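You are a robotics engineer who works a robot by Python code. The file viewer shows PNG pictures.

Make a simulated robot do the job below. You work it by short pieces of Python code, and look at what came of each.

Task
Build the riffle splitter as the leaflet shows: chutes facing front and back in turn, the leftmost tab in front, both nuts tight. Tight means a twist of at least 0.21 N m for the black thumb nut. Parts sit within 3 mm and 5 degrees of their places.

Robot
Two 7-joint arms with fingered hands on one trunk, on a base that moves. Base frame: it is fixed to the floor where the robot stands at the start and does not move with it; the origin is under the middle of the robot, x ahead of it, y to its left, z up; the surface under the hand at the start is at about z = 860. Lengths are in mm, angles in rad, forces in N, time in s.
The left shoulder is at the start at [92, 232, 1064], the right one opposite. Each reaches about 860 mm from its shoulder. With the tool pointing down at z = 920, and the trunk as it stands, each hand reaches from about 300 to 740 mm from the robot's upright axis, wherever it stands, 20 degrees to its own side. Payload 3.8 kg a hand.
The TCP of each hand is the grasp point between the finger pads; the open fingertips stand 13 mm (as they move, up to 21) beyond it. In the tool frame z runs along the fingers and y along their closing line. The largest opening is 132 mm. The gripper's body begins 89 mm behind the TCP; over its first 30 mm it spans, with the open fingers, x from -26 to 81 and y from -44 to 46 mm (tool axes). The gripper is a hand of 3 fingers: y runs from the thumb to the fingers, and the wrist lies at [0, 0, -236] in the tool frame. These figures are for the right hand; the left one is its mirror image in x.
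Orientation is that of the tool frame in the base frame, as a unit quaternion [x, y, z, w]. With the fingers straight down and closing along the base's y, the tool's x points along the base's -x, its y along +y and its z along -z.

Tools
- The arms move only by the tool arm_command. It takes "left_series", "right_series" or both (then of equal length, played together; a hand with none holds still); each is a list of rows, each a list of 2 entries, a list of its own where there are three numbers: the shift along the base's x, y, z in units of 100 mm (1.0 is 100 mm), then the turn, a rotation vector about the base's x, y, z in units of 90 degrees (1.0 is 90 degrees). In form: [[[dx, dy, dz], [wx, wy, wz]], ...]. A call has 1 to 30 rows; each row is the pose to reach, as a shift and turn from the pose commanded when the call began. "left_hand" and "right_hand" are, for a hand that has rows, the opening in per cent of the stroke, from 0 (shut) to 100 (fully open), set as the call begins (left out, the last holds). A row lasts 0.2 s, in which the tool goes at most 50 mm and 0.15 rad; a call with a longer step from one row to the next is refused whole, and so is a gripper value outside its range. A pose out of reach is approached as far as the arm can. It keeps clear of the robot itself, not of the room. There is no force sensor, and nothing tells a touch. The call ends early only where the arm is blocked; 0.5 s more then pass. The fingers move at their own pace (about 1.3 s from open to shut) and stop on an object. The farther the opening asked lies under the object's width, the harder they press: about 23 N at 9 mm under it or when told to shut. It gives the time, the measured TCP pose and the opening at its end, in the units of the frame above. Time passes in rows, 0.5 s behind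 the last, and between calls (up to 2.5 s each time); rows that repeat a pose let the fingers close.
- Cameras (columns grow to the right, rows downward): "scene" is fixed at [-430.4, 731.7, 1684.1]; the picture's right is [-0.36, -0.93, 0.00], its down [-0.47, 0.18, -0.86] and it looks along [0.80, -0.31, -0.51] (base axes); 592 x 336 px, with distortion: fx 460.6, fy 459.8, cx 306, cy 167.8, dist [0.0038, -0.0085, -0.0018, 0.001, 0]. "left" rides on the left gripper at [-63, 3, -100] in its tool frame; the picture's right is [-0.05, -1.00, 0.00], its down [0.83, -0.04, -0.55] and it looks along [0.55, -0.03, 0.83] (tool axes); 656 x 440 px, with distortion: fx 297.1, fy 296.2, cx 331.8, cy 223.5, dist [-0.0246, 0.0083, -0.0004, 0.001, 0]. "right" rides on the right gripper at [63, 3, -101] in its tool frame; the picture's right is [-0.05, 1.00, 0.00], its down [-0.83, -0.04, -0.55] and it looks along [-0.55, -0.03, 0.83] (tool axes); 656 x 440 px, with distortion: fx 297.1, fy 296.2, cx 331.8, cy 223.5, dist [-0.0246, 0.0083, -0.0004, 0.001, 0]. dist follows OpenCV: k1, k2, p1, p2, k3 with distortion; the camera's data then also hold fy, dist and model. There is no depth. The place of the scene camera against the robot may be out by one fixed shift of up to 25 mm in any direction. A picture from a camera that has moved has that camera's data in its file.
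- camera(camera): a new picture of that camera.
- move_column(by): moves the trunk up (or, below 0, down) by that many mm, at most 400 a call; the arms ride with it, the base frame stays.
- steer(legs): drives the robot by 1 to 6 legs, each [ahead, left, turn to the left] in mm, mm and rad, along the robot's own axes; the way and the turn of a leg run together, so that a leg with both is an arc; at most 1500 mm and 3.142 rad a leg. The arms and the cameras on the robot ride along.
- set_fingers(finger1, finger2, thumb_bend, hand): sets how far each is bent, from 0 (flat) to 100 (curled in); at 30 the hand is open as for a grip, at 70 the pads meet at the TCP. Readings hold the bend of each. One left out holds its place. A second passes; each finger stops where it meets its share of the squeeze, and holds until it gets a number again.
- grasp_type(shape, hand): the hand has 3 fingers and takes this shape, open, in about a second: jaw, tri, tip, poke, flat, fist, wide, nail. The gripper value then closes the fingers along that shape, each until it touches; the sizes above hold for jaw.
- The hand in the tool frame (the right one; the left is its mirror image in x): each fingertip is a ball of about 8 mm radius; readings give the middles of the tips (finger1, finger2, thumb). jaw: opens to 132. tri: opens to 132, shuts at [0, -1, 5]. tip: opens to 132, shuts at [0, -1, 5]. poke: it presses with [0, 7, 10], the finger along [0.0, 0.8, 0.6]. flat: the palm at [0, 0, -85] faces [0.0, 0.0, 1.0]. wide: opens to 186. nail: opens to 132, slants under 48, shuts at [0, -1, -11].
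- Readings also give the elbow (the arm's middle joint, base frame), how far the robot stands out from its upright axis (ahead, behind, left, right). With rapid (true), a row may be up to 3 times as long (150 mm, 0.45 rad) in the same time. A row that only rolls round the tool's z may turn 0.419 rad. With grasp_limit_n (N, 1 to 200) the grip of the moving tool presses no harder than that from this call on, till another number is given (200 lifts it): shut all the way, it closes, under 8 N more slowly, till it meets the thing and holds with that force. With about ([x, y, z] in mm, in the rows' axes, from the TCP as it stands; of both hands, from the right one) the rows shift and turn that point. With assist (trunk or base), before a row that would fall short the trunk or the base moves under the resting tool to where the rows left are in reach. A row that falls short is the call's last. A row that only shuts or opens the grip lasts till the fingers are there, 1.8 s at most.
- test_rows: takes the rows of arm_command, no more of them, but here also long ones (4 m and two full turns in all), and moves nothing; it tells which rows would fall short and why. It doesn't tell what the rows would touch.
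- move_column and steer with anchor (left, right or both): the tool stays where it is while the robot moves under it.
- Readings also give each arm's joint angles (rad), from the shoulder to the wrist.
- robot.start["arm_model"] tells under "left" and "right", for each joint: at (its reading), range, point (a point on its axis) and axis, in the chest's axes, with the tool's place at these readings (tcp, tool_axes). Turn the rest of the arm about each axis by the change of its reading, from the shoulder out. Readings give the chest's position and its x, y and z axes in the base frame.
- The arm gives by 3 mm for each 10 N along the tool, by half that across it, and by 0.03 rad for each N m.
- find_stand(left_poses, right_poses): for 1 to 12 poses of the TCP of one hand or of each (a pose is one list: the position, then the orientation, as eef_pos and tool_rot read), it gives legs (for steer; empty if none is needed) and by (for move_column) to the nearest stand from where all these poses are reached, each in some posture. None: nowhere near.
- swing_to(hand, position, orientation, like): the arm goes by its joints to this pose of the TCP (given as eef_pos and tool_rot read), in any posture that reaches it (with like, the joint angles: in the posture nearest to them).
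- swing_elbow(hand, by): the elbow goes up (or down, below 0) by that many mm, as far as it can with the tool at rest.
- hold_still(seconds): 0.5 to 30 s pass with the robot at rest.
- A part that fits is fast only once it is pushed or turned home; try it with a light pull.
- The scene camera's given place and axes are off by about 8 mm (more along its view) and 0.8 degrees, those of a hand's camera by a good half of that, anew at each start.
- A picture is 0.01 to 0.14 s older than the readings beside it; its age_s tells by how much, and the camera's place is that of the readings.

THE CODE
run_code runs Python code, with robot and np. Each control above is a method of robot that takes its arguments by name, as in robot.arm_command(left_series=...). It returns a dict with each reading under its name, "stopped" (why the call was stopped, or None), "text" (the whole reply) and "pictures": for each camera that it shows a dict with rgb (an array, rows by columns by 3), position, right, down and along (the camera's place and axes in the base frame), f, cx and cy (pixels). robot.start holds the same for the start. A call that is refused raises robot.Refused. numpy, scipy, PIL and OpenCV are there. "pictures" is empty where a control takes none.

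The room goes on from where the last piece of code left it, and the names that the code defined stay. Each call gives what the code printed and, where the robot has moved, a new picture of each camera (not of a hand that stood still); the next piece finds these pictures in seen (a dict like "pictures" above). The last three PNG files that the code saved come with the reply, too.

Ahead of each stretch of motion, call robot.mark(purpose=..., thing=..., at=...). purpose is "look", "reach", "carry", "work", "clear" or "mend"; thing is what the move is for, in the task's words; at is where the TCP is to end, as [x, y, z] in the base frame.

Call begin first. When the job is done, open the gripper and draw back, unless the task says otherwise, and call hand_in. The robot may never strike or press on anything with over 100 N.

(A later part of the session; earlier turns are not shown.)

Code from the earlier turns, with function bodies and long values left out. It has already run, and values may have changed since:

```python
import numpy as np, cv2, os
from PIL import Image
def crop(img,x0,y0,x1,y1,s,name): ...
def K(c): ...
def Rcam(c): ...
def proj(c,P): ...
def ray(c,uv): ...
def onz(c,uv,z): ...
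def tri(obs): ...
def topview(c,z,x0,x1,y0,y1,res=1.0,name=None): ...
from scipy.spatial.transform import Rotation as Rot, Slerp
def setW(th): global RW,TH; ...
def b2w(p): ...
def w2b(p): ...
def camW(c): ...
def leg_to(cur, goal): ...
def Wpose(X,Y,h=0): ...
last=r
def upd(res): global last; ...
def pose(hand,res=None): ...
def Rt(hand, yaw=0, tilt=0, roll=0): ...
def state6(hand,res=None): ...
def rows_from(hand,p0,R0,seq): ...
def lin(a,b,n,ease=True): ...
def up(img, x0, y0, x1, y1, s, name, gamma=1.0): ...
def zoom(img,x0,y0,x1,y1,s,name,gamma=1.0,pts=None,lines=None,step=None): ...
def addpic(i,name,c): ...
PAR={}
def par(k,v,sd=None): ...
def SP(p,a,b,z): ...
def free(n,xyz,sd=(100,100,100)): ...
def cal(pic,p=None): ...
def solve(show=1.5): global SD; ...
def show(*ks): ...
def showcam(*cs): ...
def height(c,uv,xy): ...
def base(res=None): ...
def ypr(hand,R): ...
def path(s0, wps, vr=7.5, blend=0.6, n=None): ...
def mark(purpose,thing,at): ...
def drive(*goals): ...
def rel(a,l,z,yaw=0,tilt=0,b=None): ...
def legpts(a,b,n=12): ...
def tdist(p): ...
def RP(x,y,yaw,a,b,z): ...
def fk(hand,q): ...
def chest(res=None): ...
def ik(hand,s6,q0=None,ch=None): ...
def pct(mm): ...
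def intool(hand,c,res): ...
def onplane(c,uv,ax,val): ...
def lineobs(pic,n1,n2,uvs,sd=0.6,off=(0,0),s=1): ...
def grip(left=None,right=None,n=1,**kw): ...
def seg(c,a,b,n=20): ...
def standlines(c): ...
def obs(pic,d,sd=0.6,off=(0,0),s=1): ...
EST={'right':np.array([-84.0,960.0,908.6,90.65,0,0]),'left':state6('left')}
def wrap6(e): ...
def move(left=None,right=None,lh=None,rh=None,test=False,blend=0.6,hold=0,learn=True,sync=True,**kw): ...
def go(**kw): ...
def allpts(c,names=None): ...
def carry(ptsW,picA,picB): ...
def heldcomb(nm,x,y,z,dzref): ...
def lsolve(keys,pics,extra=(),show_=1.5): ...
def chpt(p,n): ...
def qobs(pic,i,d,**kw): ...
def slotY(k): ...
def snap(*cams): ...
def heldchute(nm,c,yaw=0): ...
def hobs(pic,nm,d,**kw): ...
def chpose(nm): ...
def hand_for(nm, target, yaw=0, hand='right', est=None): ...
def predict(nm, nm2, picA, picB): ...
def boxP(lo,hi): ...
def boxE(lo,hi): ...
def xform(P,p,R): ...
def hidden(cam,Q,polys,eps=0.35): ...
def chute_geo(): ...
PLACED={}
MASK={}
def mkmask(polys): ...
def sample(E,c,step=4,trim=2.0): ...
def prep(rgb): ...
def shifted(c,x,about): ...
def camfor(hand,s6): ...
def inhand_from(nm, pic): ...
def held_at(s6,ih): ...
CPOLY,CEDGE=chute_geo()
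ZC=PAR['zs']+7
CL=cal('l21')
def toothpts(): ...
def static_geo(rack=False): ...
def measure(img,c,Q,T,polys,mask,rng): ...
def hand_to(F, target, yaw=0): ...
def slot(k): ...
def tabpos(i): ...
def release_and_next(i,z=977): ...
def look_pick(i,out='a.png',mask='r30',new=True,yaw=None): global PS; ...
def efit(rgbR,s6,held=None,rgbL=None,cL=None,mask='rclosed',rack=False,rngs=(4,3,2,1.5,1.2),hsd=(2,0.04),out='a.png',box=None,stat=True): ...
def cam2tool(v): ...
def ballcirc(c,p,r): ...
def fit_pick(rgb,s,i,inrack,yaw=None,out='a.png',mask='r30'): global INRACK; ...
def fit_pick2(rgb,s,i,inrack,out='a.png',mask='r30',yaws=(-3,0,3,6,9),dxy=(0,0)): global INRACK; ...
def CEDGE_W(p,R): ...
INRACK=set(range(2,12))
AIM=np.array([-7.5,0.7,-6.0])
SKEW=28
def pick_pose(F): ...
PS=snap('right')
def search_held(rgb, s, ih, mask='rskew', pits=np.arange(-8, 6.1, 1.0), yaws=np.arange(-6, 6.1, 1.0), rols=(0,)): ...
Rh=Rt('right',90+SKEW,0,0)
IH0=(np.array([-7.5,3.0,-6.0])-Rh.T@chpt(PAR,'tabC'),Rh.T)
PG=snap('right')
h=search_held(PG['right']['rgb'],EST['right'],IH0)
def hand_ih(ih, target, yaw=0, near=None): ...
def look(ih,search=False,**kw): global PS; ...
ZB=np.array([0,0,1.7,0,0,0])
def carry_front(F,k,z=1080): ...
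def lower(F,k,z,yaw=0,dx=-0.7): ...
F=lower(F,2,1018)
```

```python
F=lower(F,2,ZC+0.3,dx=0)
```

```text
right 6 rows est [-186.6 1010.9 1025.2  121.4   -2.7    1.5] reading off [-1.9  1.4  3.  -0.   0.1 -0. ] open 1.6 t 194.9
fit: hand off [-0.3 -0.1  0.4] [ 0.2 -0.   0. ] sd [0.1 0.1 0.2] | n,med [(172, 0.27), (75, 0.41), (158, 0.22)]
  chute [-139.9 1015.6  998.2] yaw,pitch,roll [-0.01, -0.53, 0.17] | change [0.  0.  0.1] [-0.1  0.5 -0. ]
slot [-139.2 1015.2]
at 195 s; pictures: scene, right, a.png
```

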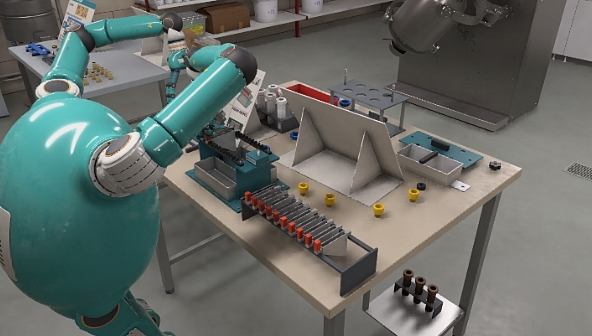

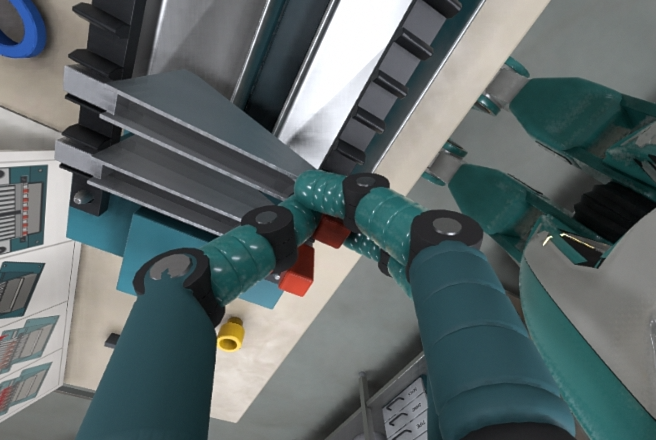

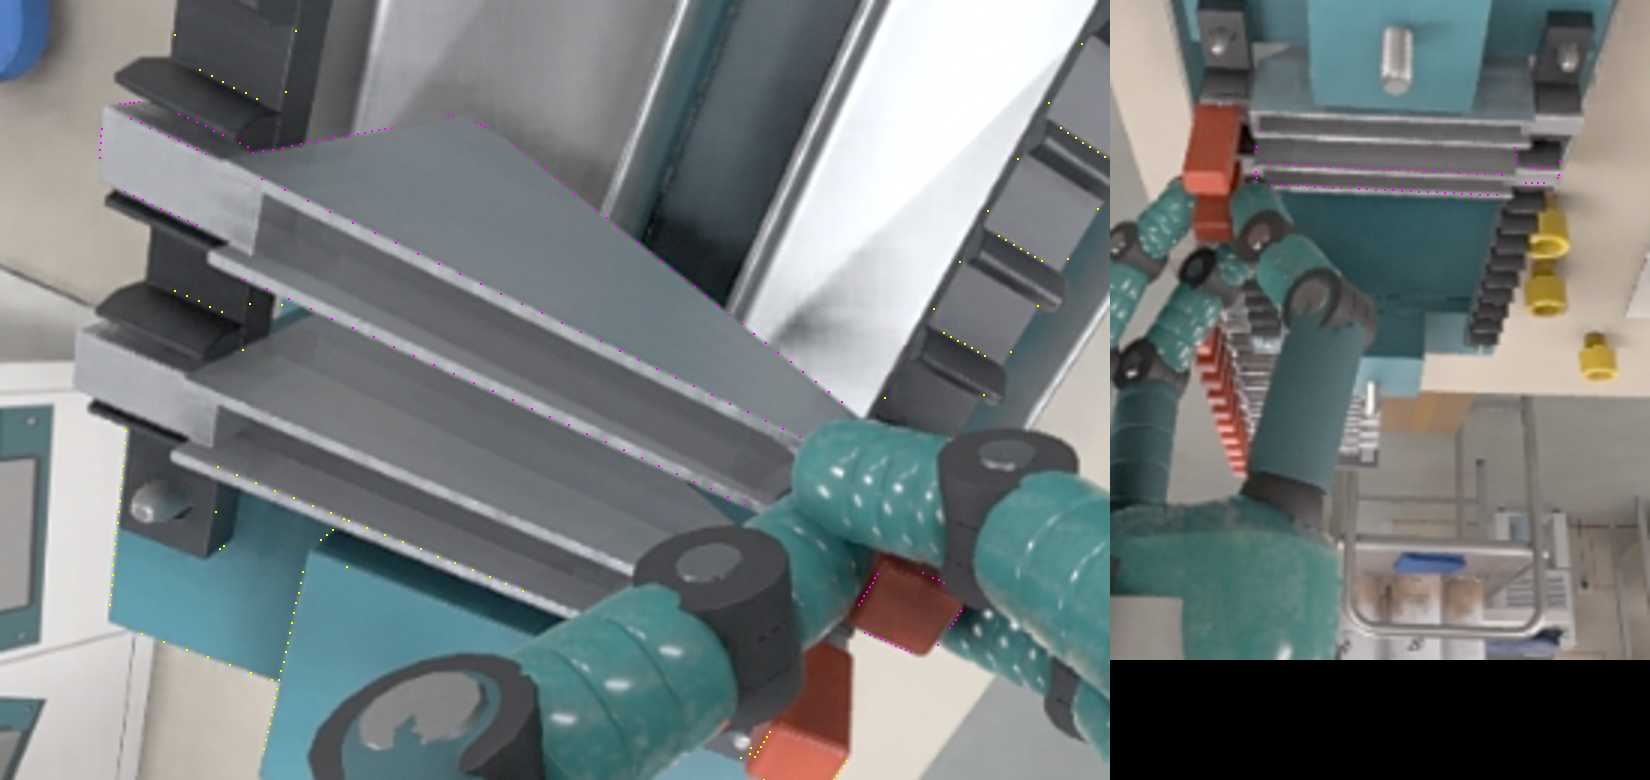

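```python
import inspect
PS=snap('scene','right','left')
for c in PS: Image.fromarray(PS[c]['rgb']).resize((PS[c]['rgb'].shape[1]*2,PS[c]['rgb'].shape[0]*2),Image.BICUBIC).save(f'{c}.png')
print(state6('right'),last['right_opening'],last['right_fingertips'])
```

```text
[-188.5 1012.3 1028.2  121.3   -2.6    1.5] 1.6 [[11.7, -2.6, 3.1], [-12.2, 12.7, 5.0], [0.7, -7.6, 3.2]]
at 195 s; pictures: scene.png, right.png, left.png
```

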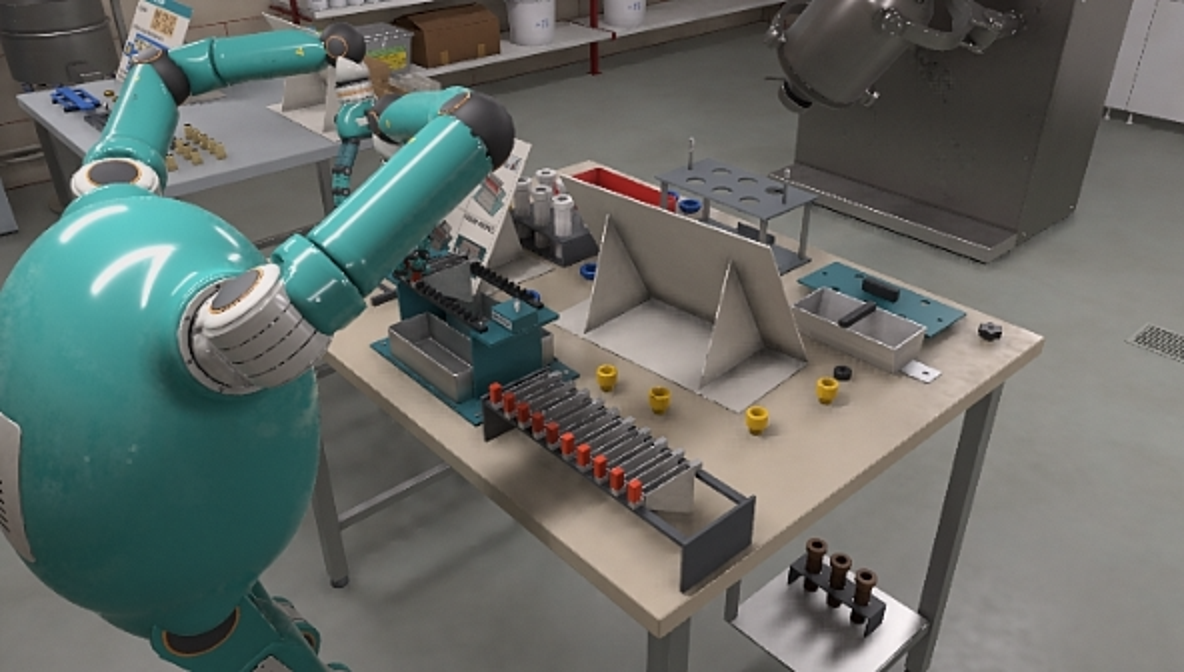

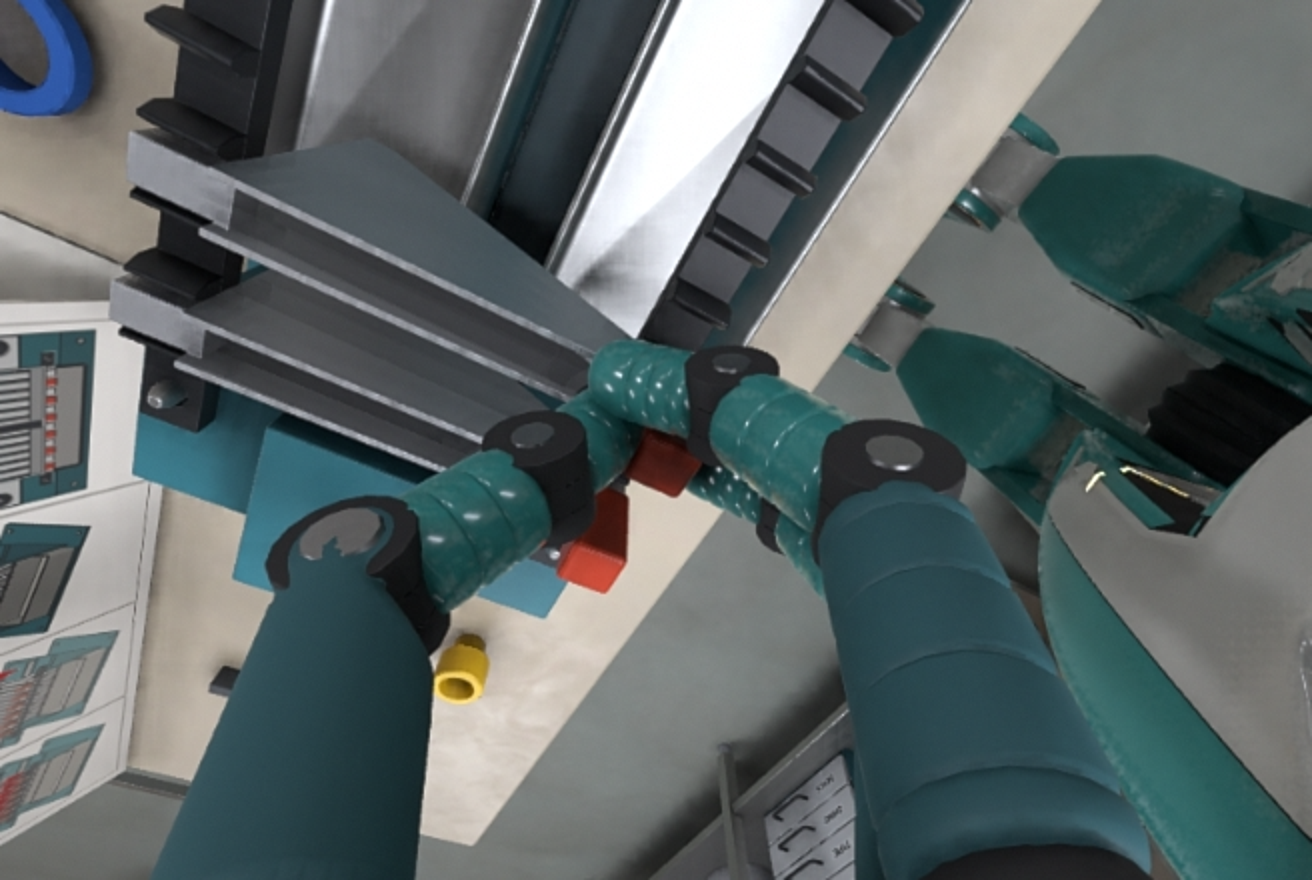

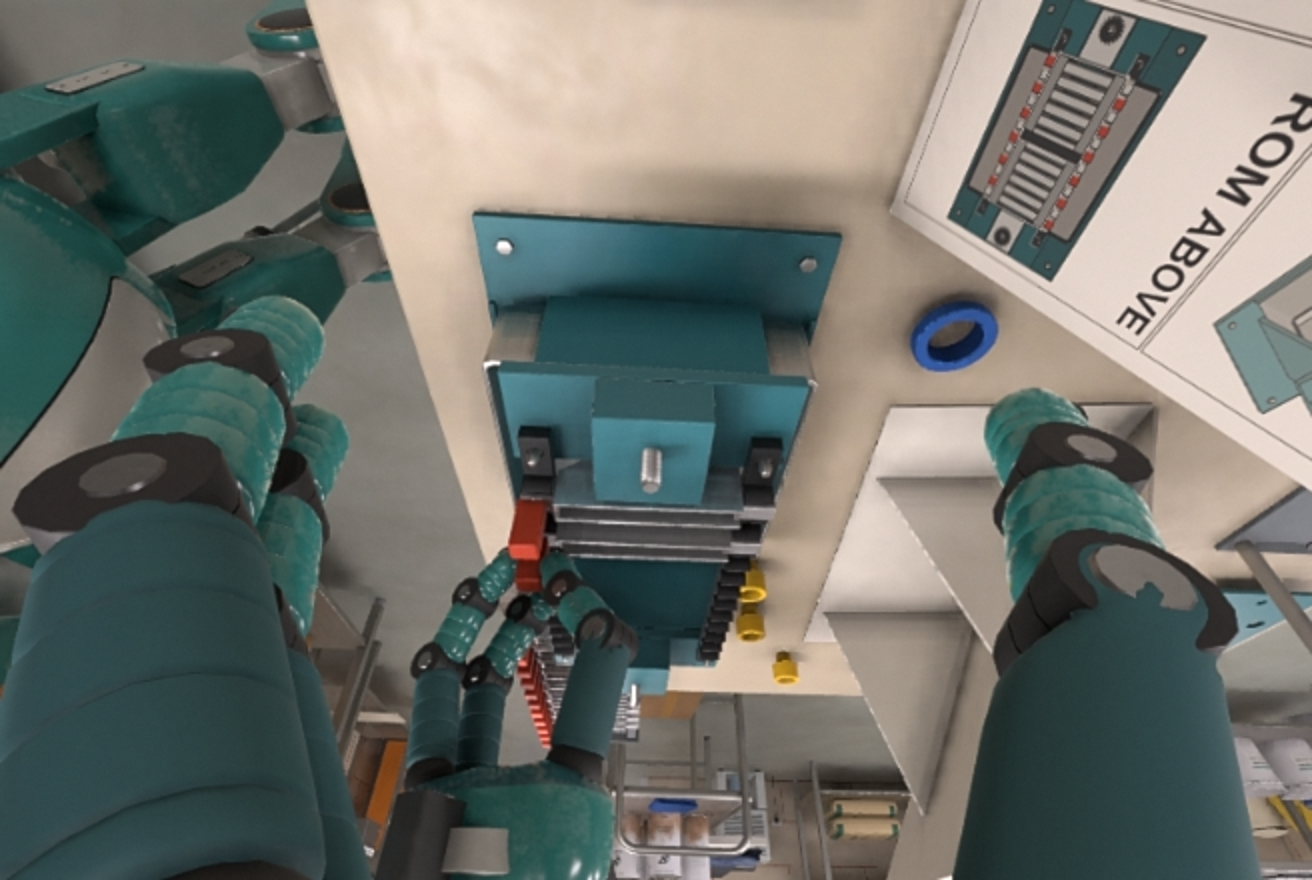

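```python
def hover_pose(i,z):
    R=Rt('right',118,0,0); p=tabpos(i)-R@AIM; return np.r_[p[0],p[1],z,118,0,0]
def release_and_next(i,z=979):
    e=EST['right'].copy()
    mark('clear','chute',e[:3]+[0,0,35])
    grip(right=pct(30))
    e=EST['right'].copy(); h=hover_pose(i,z)
    mark('reach','next chute in the rack',np.r_[h[:2],962])
    if e[3]<180:
        wps=[([e[0],e[1],e[2]+20,e[3],e[4],e[5]],12),([e[0]-5,e[1]-25,1066,118,0,0],35),([-228,max(h[1]+60,min(760,e[1]-60)),1060,118,0,0],48),([h[0],h[1],1005,118,0,0],48),(h,18)]
    else:
        wps=[([e[0],e[1],e[2]+20,e[3],e[4],e[5]],12),([e[0]-5,e[1]-10,1070,e[3]-10,0,0],35),([h[0],h[1]+10,1058,126,0,0],48,8.3),([h[0],h[1],1005,118,0,0],40),(h,18)]
    go(right=wps,learn=False)
def pickfit(i,**kw):
    global PS
    PS=snap('right')
    s=EST['right']+wrap6(state6('right')-ZB-EST['right'])*0.4
    return fit_pick2(PS['right']['rgb'],s,i,INRACK,**kw)
IHS=F['inhand']
PLACED[2]=(np.r_[slot(2),ZC],np.eye(3))
EST['right']=(EST['right']+F['hand'])/2
release_and_next(2)
F=pickfit(2,yaws=(-4,4))
print(pick_pose(F))
```

```text
right [-189.4 1012.5 1027.9  121.3   -2.6    1.5] open 30.1 [[11.6, 20.7, 4.5], [-12.0, 24.1, 5.7], [0.3, -23.1, 4.1]] None t 196.1
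right 17 rows est [-239.9  453.8  979.   118.     0.     0. ] reading off [-1.3  1.5  3.  -0.2 -0.3  0.1] open 29.5 t 200.0
fit: hand off [-0.  -0.1  0.1] [-0. -0. -0.] sd [0.1 0.2 0.2] | n,med [(230, 0.25), (396, 0.25)]
  chute [-189.7  459.7  932.9] yaw,pitch,roll [-0.11, 0.02, 0.01] | change [-0.2 -0.3 -0. ] [0.  0.  0.1]
  tab top in tool frame [-7.6  1.  12.2] hand [-239.8  453.6  980.1  117.8   -0.3    0.2]
[-240.1  453.5  961.8  117.9    0.     0. ]
at 200 s; pictures: scene, right, a.png
```

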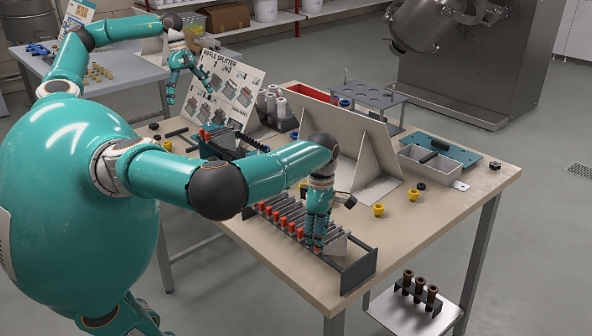

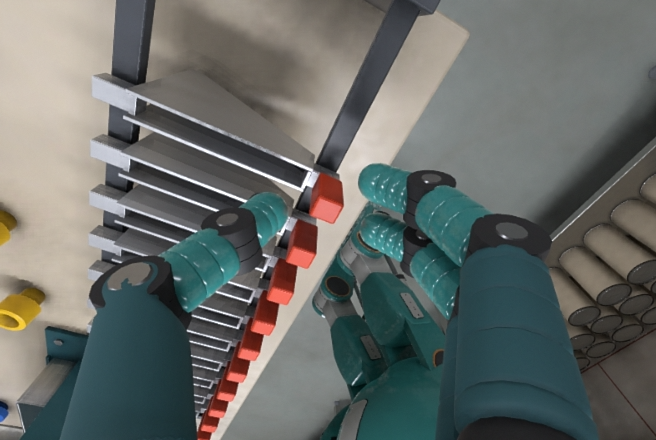

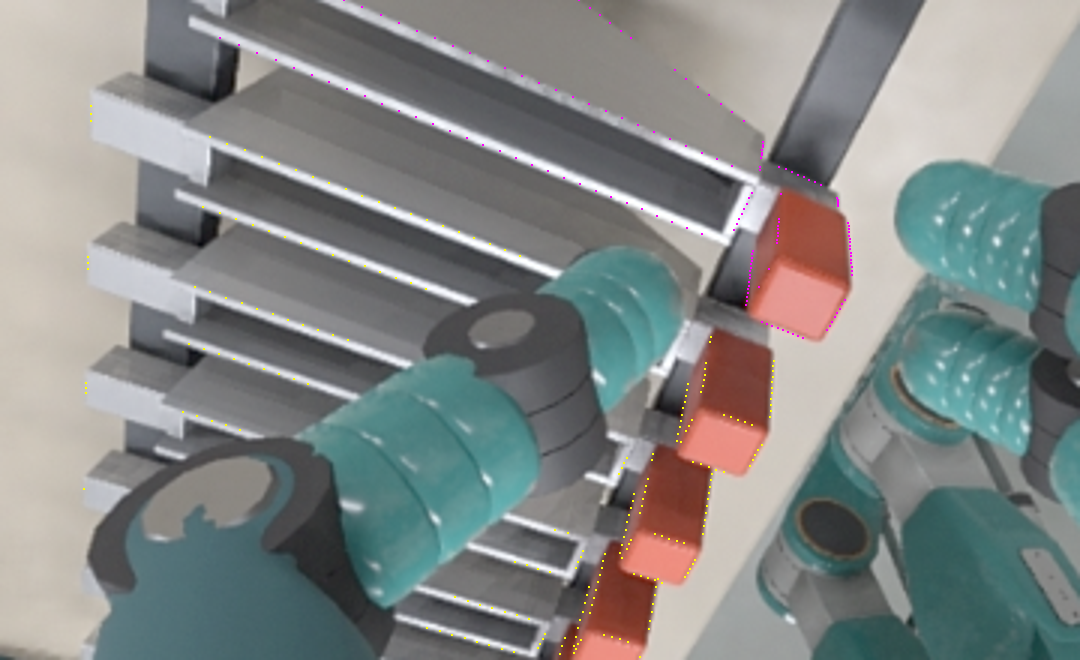

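```python
AIM=np.array([-7.5,1.5,-6.])
def pick(F,i):
    global PS
    EST['right']=F['hand'].copy(); g=pick_pose(F)
    mark('reach','chute tab',g)
    go(right=[(g,9)],learn=False)
    grip(right=0,n=2)
    INRACK.discard(i)
    PS=snap('right')
    s=EST['right']+wrap6(state6('right')-ZB-EST['right'])*0.3
    R=Rt('right',*s[3:]); ih=(R.T@(F['p']-s[:3]),R.T@F['R'])
    h=search_held(PS['right']['rgb'],s,ih,pits=np.arange(-6,3.1,1.0),yaws=np.arange(-6,6.1,1.0))
    return efit(PS['right']['rgb'],s,h,mask='rskew',rack=True,box=(40,60,420,300))
F=pick(F,2)
print(F['hand'],F['inhand'][0],IHS[0],np.degrees(Rot.from_matrix(IHS[1].T@F['inhand'][1]).as_rotvec()))
```

```text
right 4 rows est [-239.4  453.9  961.8  117.9    0.     0. ] reading off [-1.   1.1  1.9 -0.1  0.2  0.1] open 29.5 t 201.1
right [-240.6  454.7  963.6  117.8    0.2    0.1] open 2.9 [[11.9, -1.2, 1.2], [-12.2, 13.1, 5.9], [0.2, -7.6, 2.9]] None t 202.8
fit: hand off [-0.1 -0.7 -0.6] [0.  0.1 0.1] sd [0.1 0.3 0.3] | n,med [(143, 0.21), (308, 0.23)]
  chute [-189.9  455.1  936.8] yaw,pitch,roll [-3.86, -3.86, 1.5] | change [-1.6 -1.6  0.2] [1.5 0.  0.4]
[-239.8  453.4  961.3  117.9    0.1    0.1] [ 22.  -45.   24.3] [ 19.9 -43.6  27.7] [-1.6 -3.7 -0.2]
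at 203 s; pictures: scene, right, a.png
```

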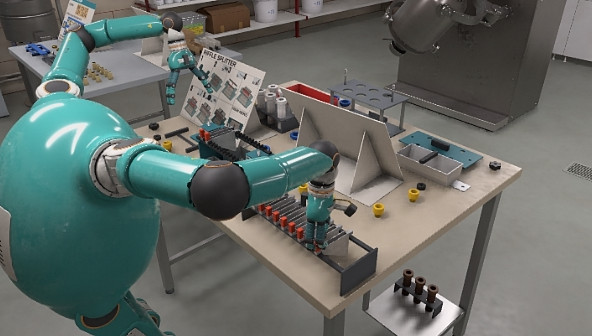

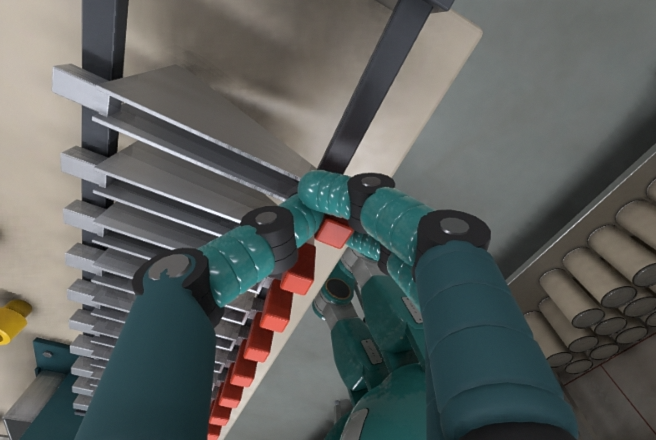

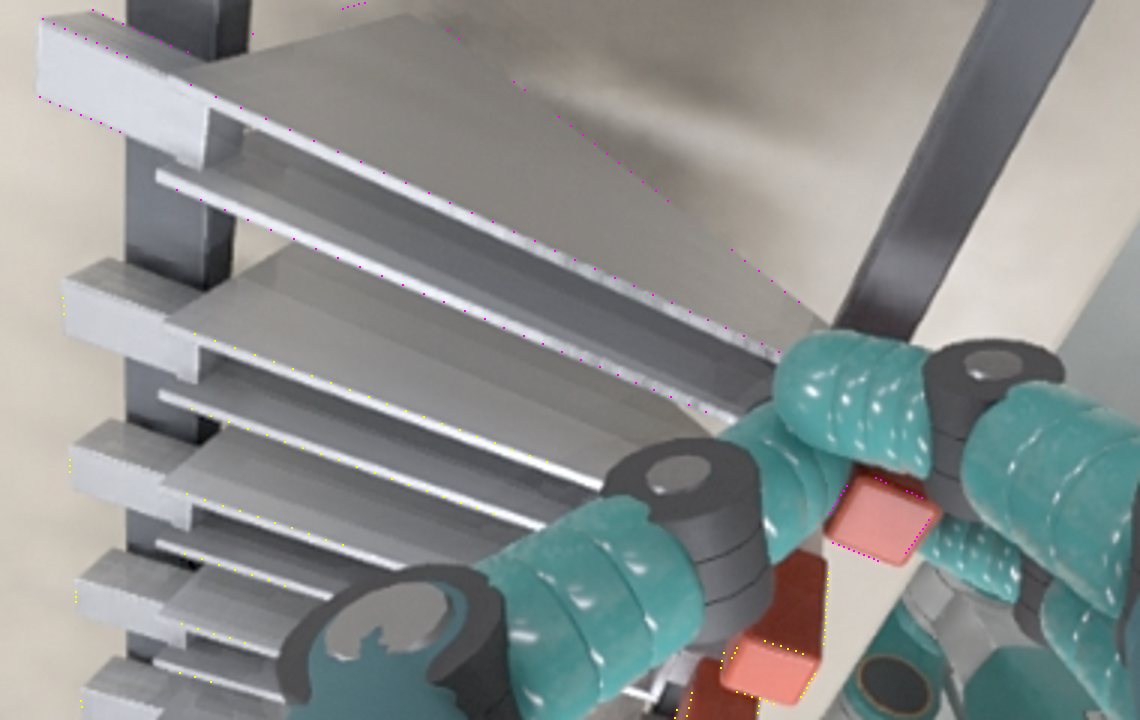

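```python
F0=dict(F); EST['right']=F['hand'].copy()
F['inhand']=IHS
carry_front(F,4,z=1080)
F=look(IHS,search=True); print(slot(4),F['inhand'][0],IHS[0],np.degrees(Rot.from_matrix(IHS[1].T@F['inhand'][1]).as_rotvec()))
```

```text
right 19 rows est [-190.6  978.9 1108.3  121.4   -2.4    1.9] reading off [-1.7  2.7  1.5 -0.1  0.1 -0.2] open 2.2 t 207.1
fit: hand off [-0.4 -0.1 -0.1] [ 0. -0. -0.] sd [0.2 0.3 0.3] | n,med [(178, 0.23), (141, 0.17), (156, 0.31)]
  chute [-143.2  983.7 1081.9] yaw,pitch,roll [0.04, -2.04, -0.18] | change [ 0.1 -0.1  0.1] [-0.3  0.   0.1]
[-139.2  983.1] [ 20.6 -44.3  25.7] [ 19.9 -43.6  27.7] [-0.3 -2.   0.1]
at 207 s; pictures: scene, right, a.png
```

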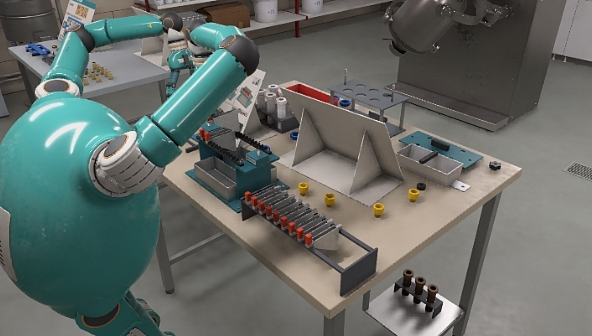

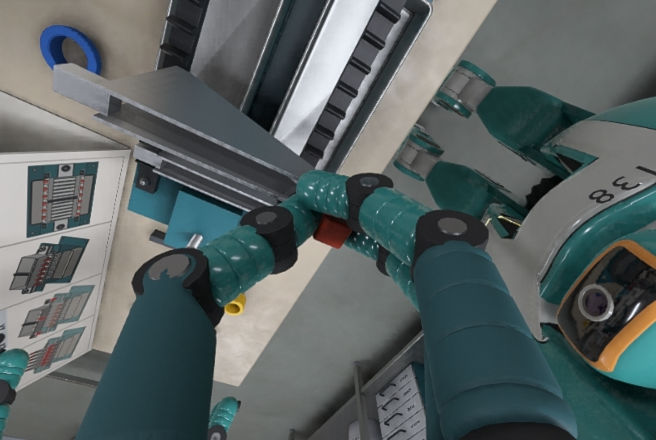

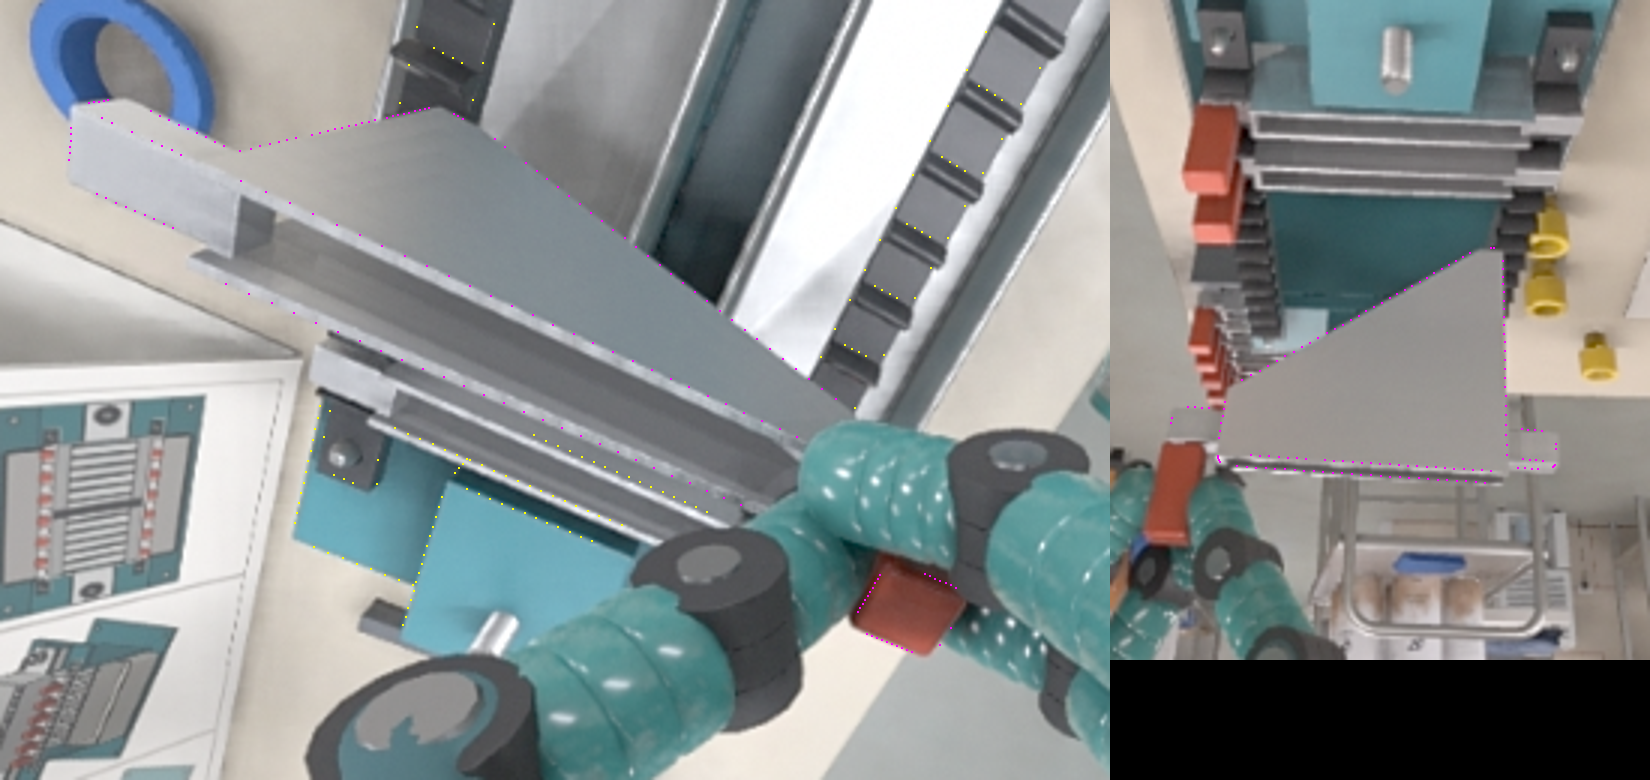

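```python
F=lower(F,4,1018)
```

```text
right 7 rows est [-187.3  979.  1045.9  121.4   -1.1    3.5] reading off [-1.   0.1  2.2 -0.1 -0.3 -0.3] open 2.1 t 208.9
fit: hand off [ 1.4 -0.2 -1.3] [-0.  -0.1  0.2] sd [0.2 0.1 0.2] | n,med [(173, 0.25), (93, 0.31), (189, 0.48)]
  chute [-138.8  982.9 1017.4] yaw,pitch,roll [0.19, -0.2, 0.07] | change [-0.1 -0.2  0.4] [0.1 0.1 0. ]
slot [-139.2  983.1]
at 209 s; pictures: scene, right, a.png
```

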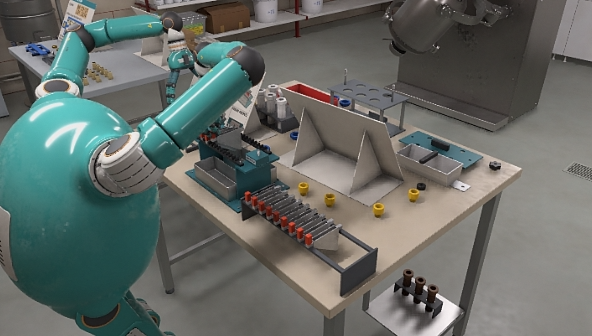

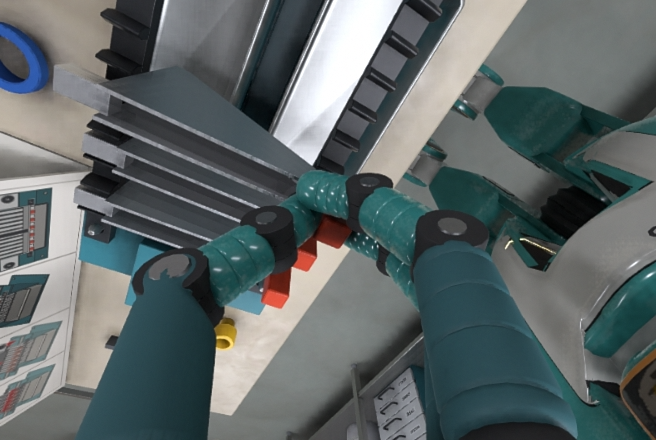

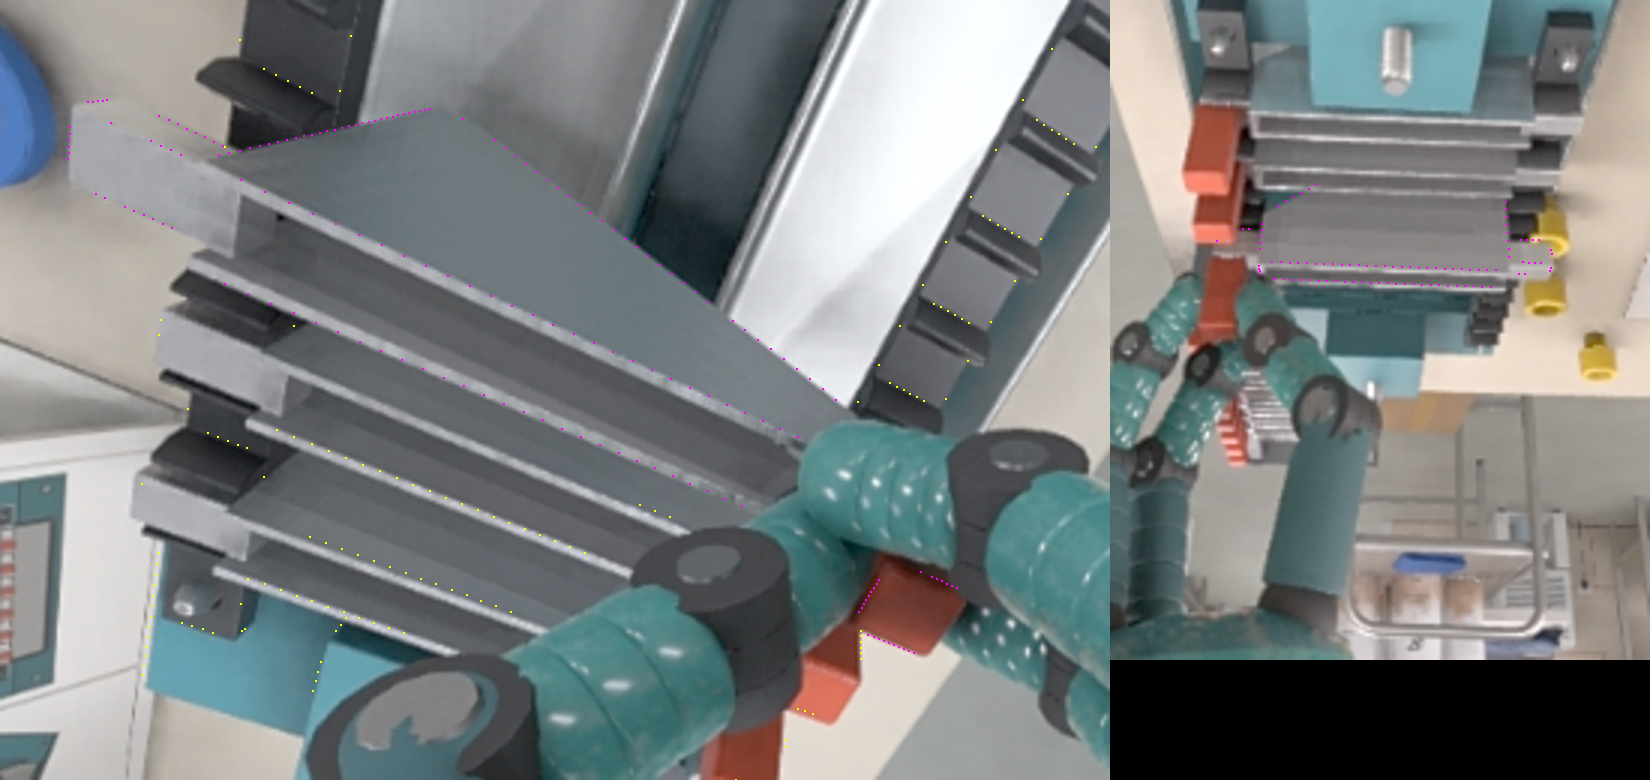

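```python
F=lower(F,4,ZC+0.3,dx=0)
```

```text
right 6 rows est [-186.5  979.2 1024.2  121.3   -1.2    3.5] reading off [-1.8  1.6  3.7 -0.  -0.1 -0.4] open 1.5 t 210.5
fit: hand off [ 0.9 -0.3  0.3] [ 0.4 -0.3  0.1] sd [0.1 0.1 0.2] | n,med [(180, 0.29), (64, 0.35), (202, 0.39)]
  chute [-138.3  983.4  998. ] yaw,pitch,roll [0.08, -0.23, -0.22] | change [0.4 0.1 0.2] [-0.6  0.2 -0. ]
slot [-139.2  983.1]
at 211 s; pictures: scene, right, a.png
```

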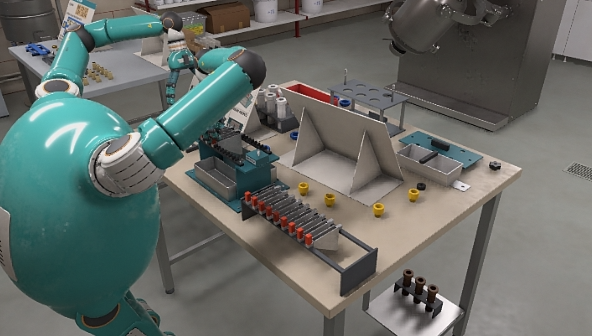

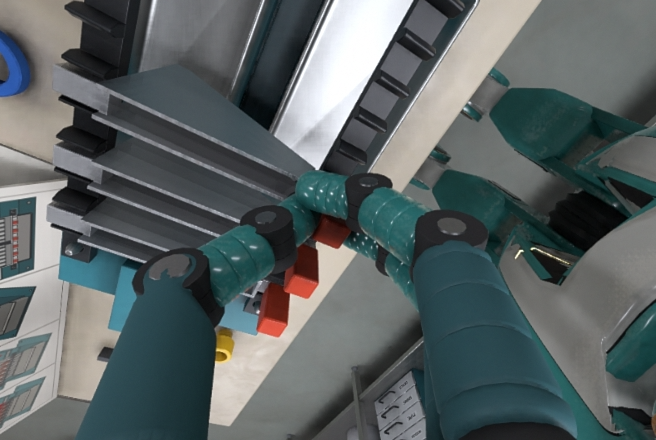

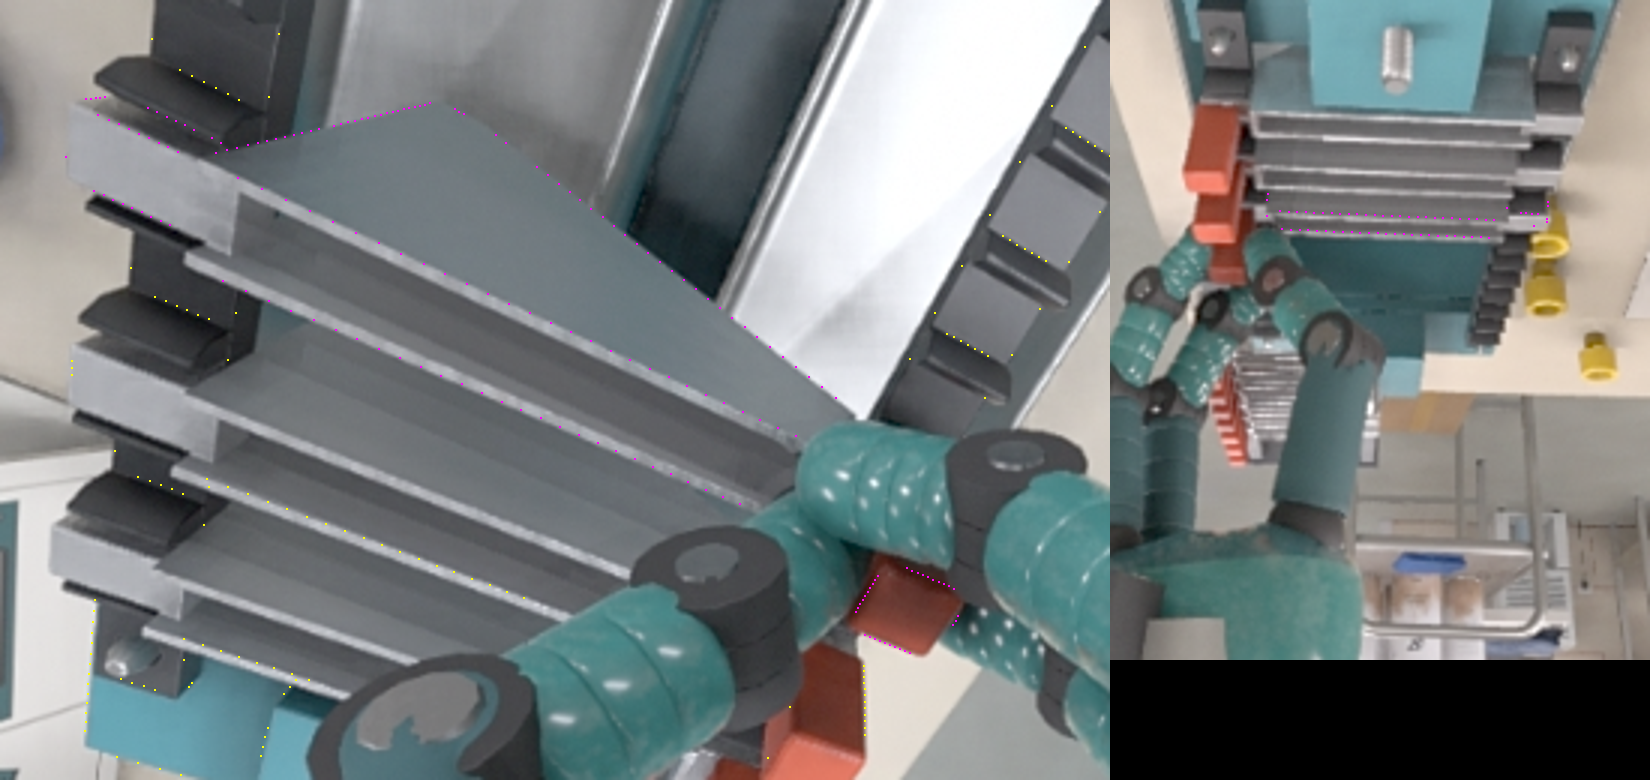

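```python
def next_pick(kdone,i,yaw=0):
    global F
    PLACED[kdone]=(np.r_[slot(kdone),ZC],Rot.from_euler('z',yaw,degrees=True).as_matrix())
    EST['right']=(EST['right']+F['hand'])/2
    release_and_next(i)
    F=pickfit(i,yaws=(-4,4),out='b.png')
    yw=Rot.from_matrix(F['R']).as_euler('ZYX',degrees=True)[0]
    if np.linalg.norm(F['tab']-tabpos(i))<2 and abs(yw)<2 and np.linalg.norm(F['tabtool'][:2]-AIM[:2])<3.5:
        F=pick(F,i)
        print(F['hand'],F['inhand'][0],IHS[0],np.degrees(Rot.from_matrix(IHS[1].T@F['inhand'][1]).as_rotvec()))
    else: print('NOT PICKED: check')
IHS=(np.array([20.4,-44.1,26.3]),IHS[1]@Rot.from_rotvec(np.radians([-0.2,-1.4,0.1])).as_matrix())
next_pick(4,3)
```

```text
right [-188.3  980.2 1026.9  121.2   -1.     3.5] open 30.7 [[12.0, 21.5, 3.7], [-12.1, 23.0, 5.1], [-0.5, -25.9, 3.8]] None t 212.0
right 16 rows est [-239.3  484.9  979.   118.     0.     0. ] reading off [-2.3  2.4  2.  -0.1 -0.3  0.5] open 29.2 t 215.8
fit: hand off [ 0.1 -0.   0. ] [-0.   0.1  0. ] sd [0.1 0.2 0.2] | n,med [(236, 0.26), (391, 0.26)]
  chute [-189.6  490.7  932.9] yaw,pitch,roll [-0.13, -0.01, 0.01] | change [-0. -0.  0.] [ 0.  -0.   0.1]
  tab top in tool frame [-7.2  0.8 11.5] hand [-239.9  484.9  979.4  117.9   -0.1    0.5]
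right 4 rows est [-239.3  484.9  961.9  117.9    0.     0. ] reading off [-1.3  0.4  2.1 -0.   0.2  0.1] open 29.2 t 216.9
right [-240.7  485.3  964.   117.9    0.2    0.1] open 2.2 [[12.4, 0.3, 0.3], [-11.2, 15.5, 6.0], [-0.8, -5.2, 3.1]] None t 218.6
fit: hand off [ 0.8 -0.7  0. ] [0.  0.2 0.1] sd [0.1 0.3 0.3] | n,med [(173, 0.24), (308, 0.23)]
  chute [-190.7  486.7  936.8] yaw,pitch,roll [-3.1, -3.57, 1.49] | change [-2.6 -1.8  0.5] [ 1.4 -1.6 -0.9]
[-239.   484.4  962.   118.     0.1    0.2] [ 20.6 -43.8  25. ] [ 20.4 -44.1  26.3] [-1.3 -2.   0.4]
at 219 s; pictures: scene, right, b.png, a.png
```

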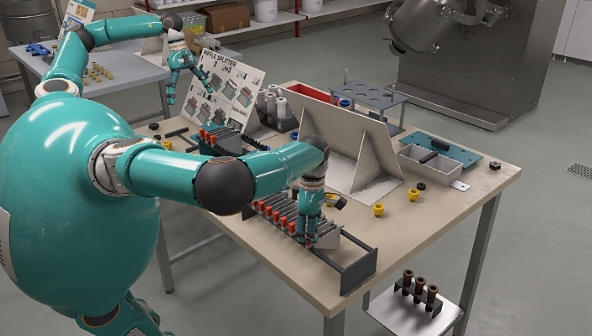

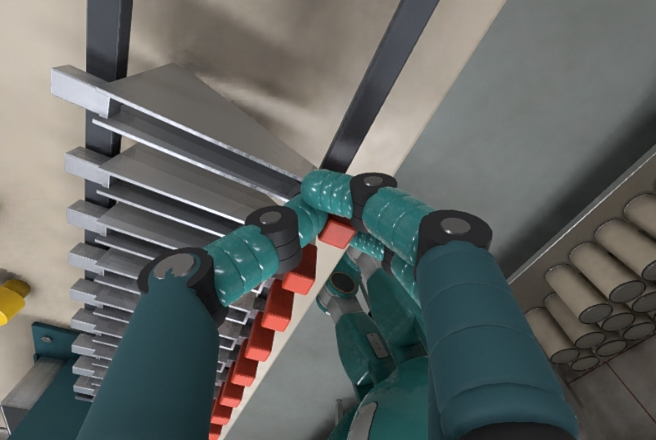

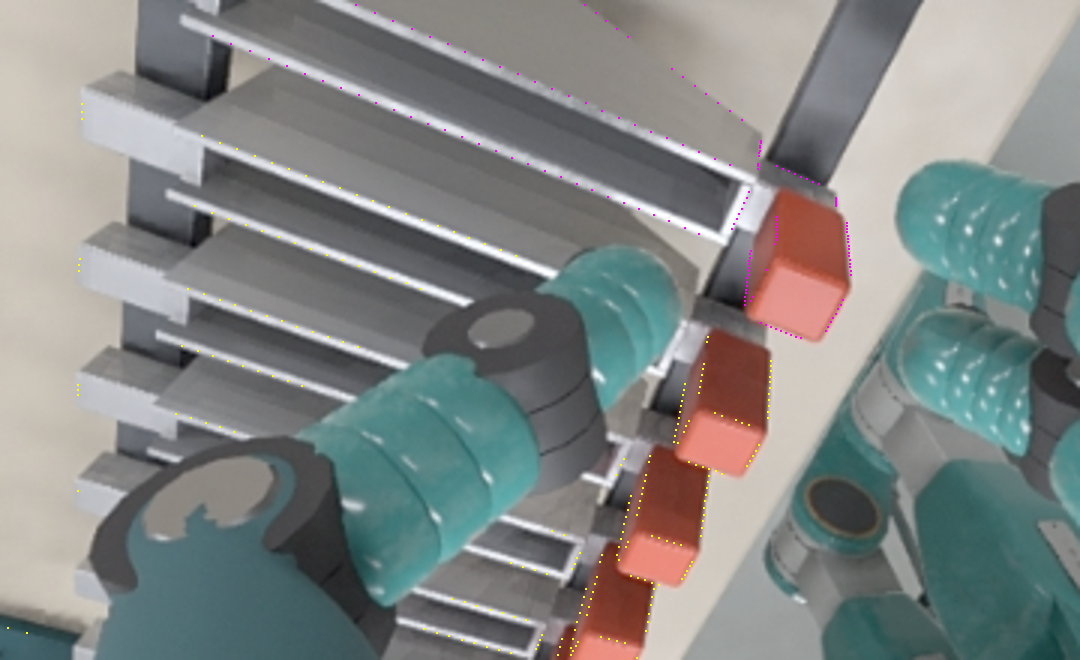

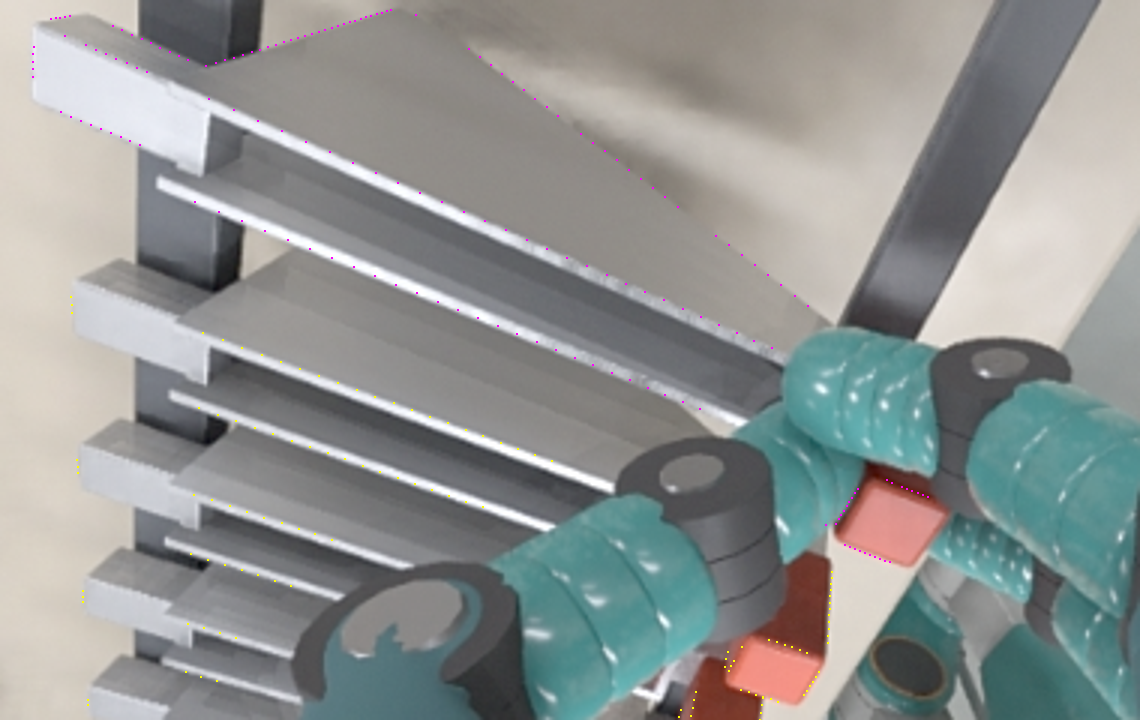

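```python
EST['right']=F['hand'].copy(); F['inhand']=IHS
carry_front(F,6,z=1020)
F=look(IHS,search=True); print(slot(6),F['inhand'][0],IHS[0],np.degrees(Rot.from_matrix(IHS[1].T@F['inhand'][1]).as_rotvec()))
```

```text
right 21 rows est [-188.1  946.9 1048.1  121.4   -1.5    3. ] reading off [-1.9  0.9 -0.2 -0.3  0.1 -0. ] open 1.7 t 223.3
fit: hand off [ 0.5  0.4 -0.6] [-0.2 -0.1 -0.1] sd [0.2 0.1 0.2] | n,med [(176, 0.24), (79, 0.21), (186, 0.23)]
  chute [-141.4  951.2 1018.6] yaw,pitch,roll [-0.1, 0.22, -0.81] | change [-0.5 -0.2  0.1] [-0.7 -0.7  0.1]
[-139.2  951.1] [ 20.4 -43.4  26.6] [ 20.4 -44.1  26.3] [-0.7  0.3  0.1]
at 223 s; pictures: scene, right, a.png
```

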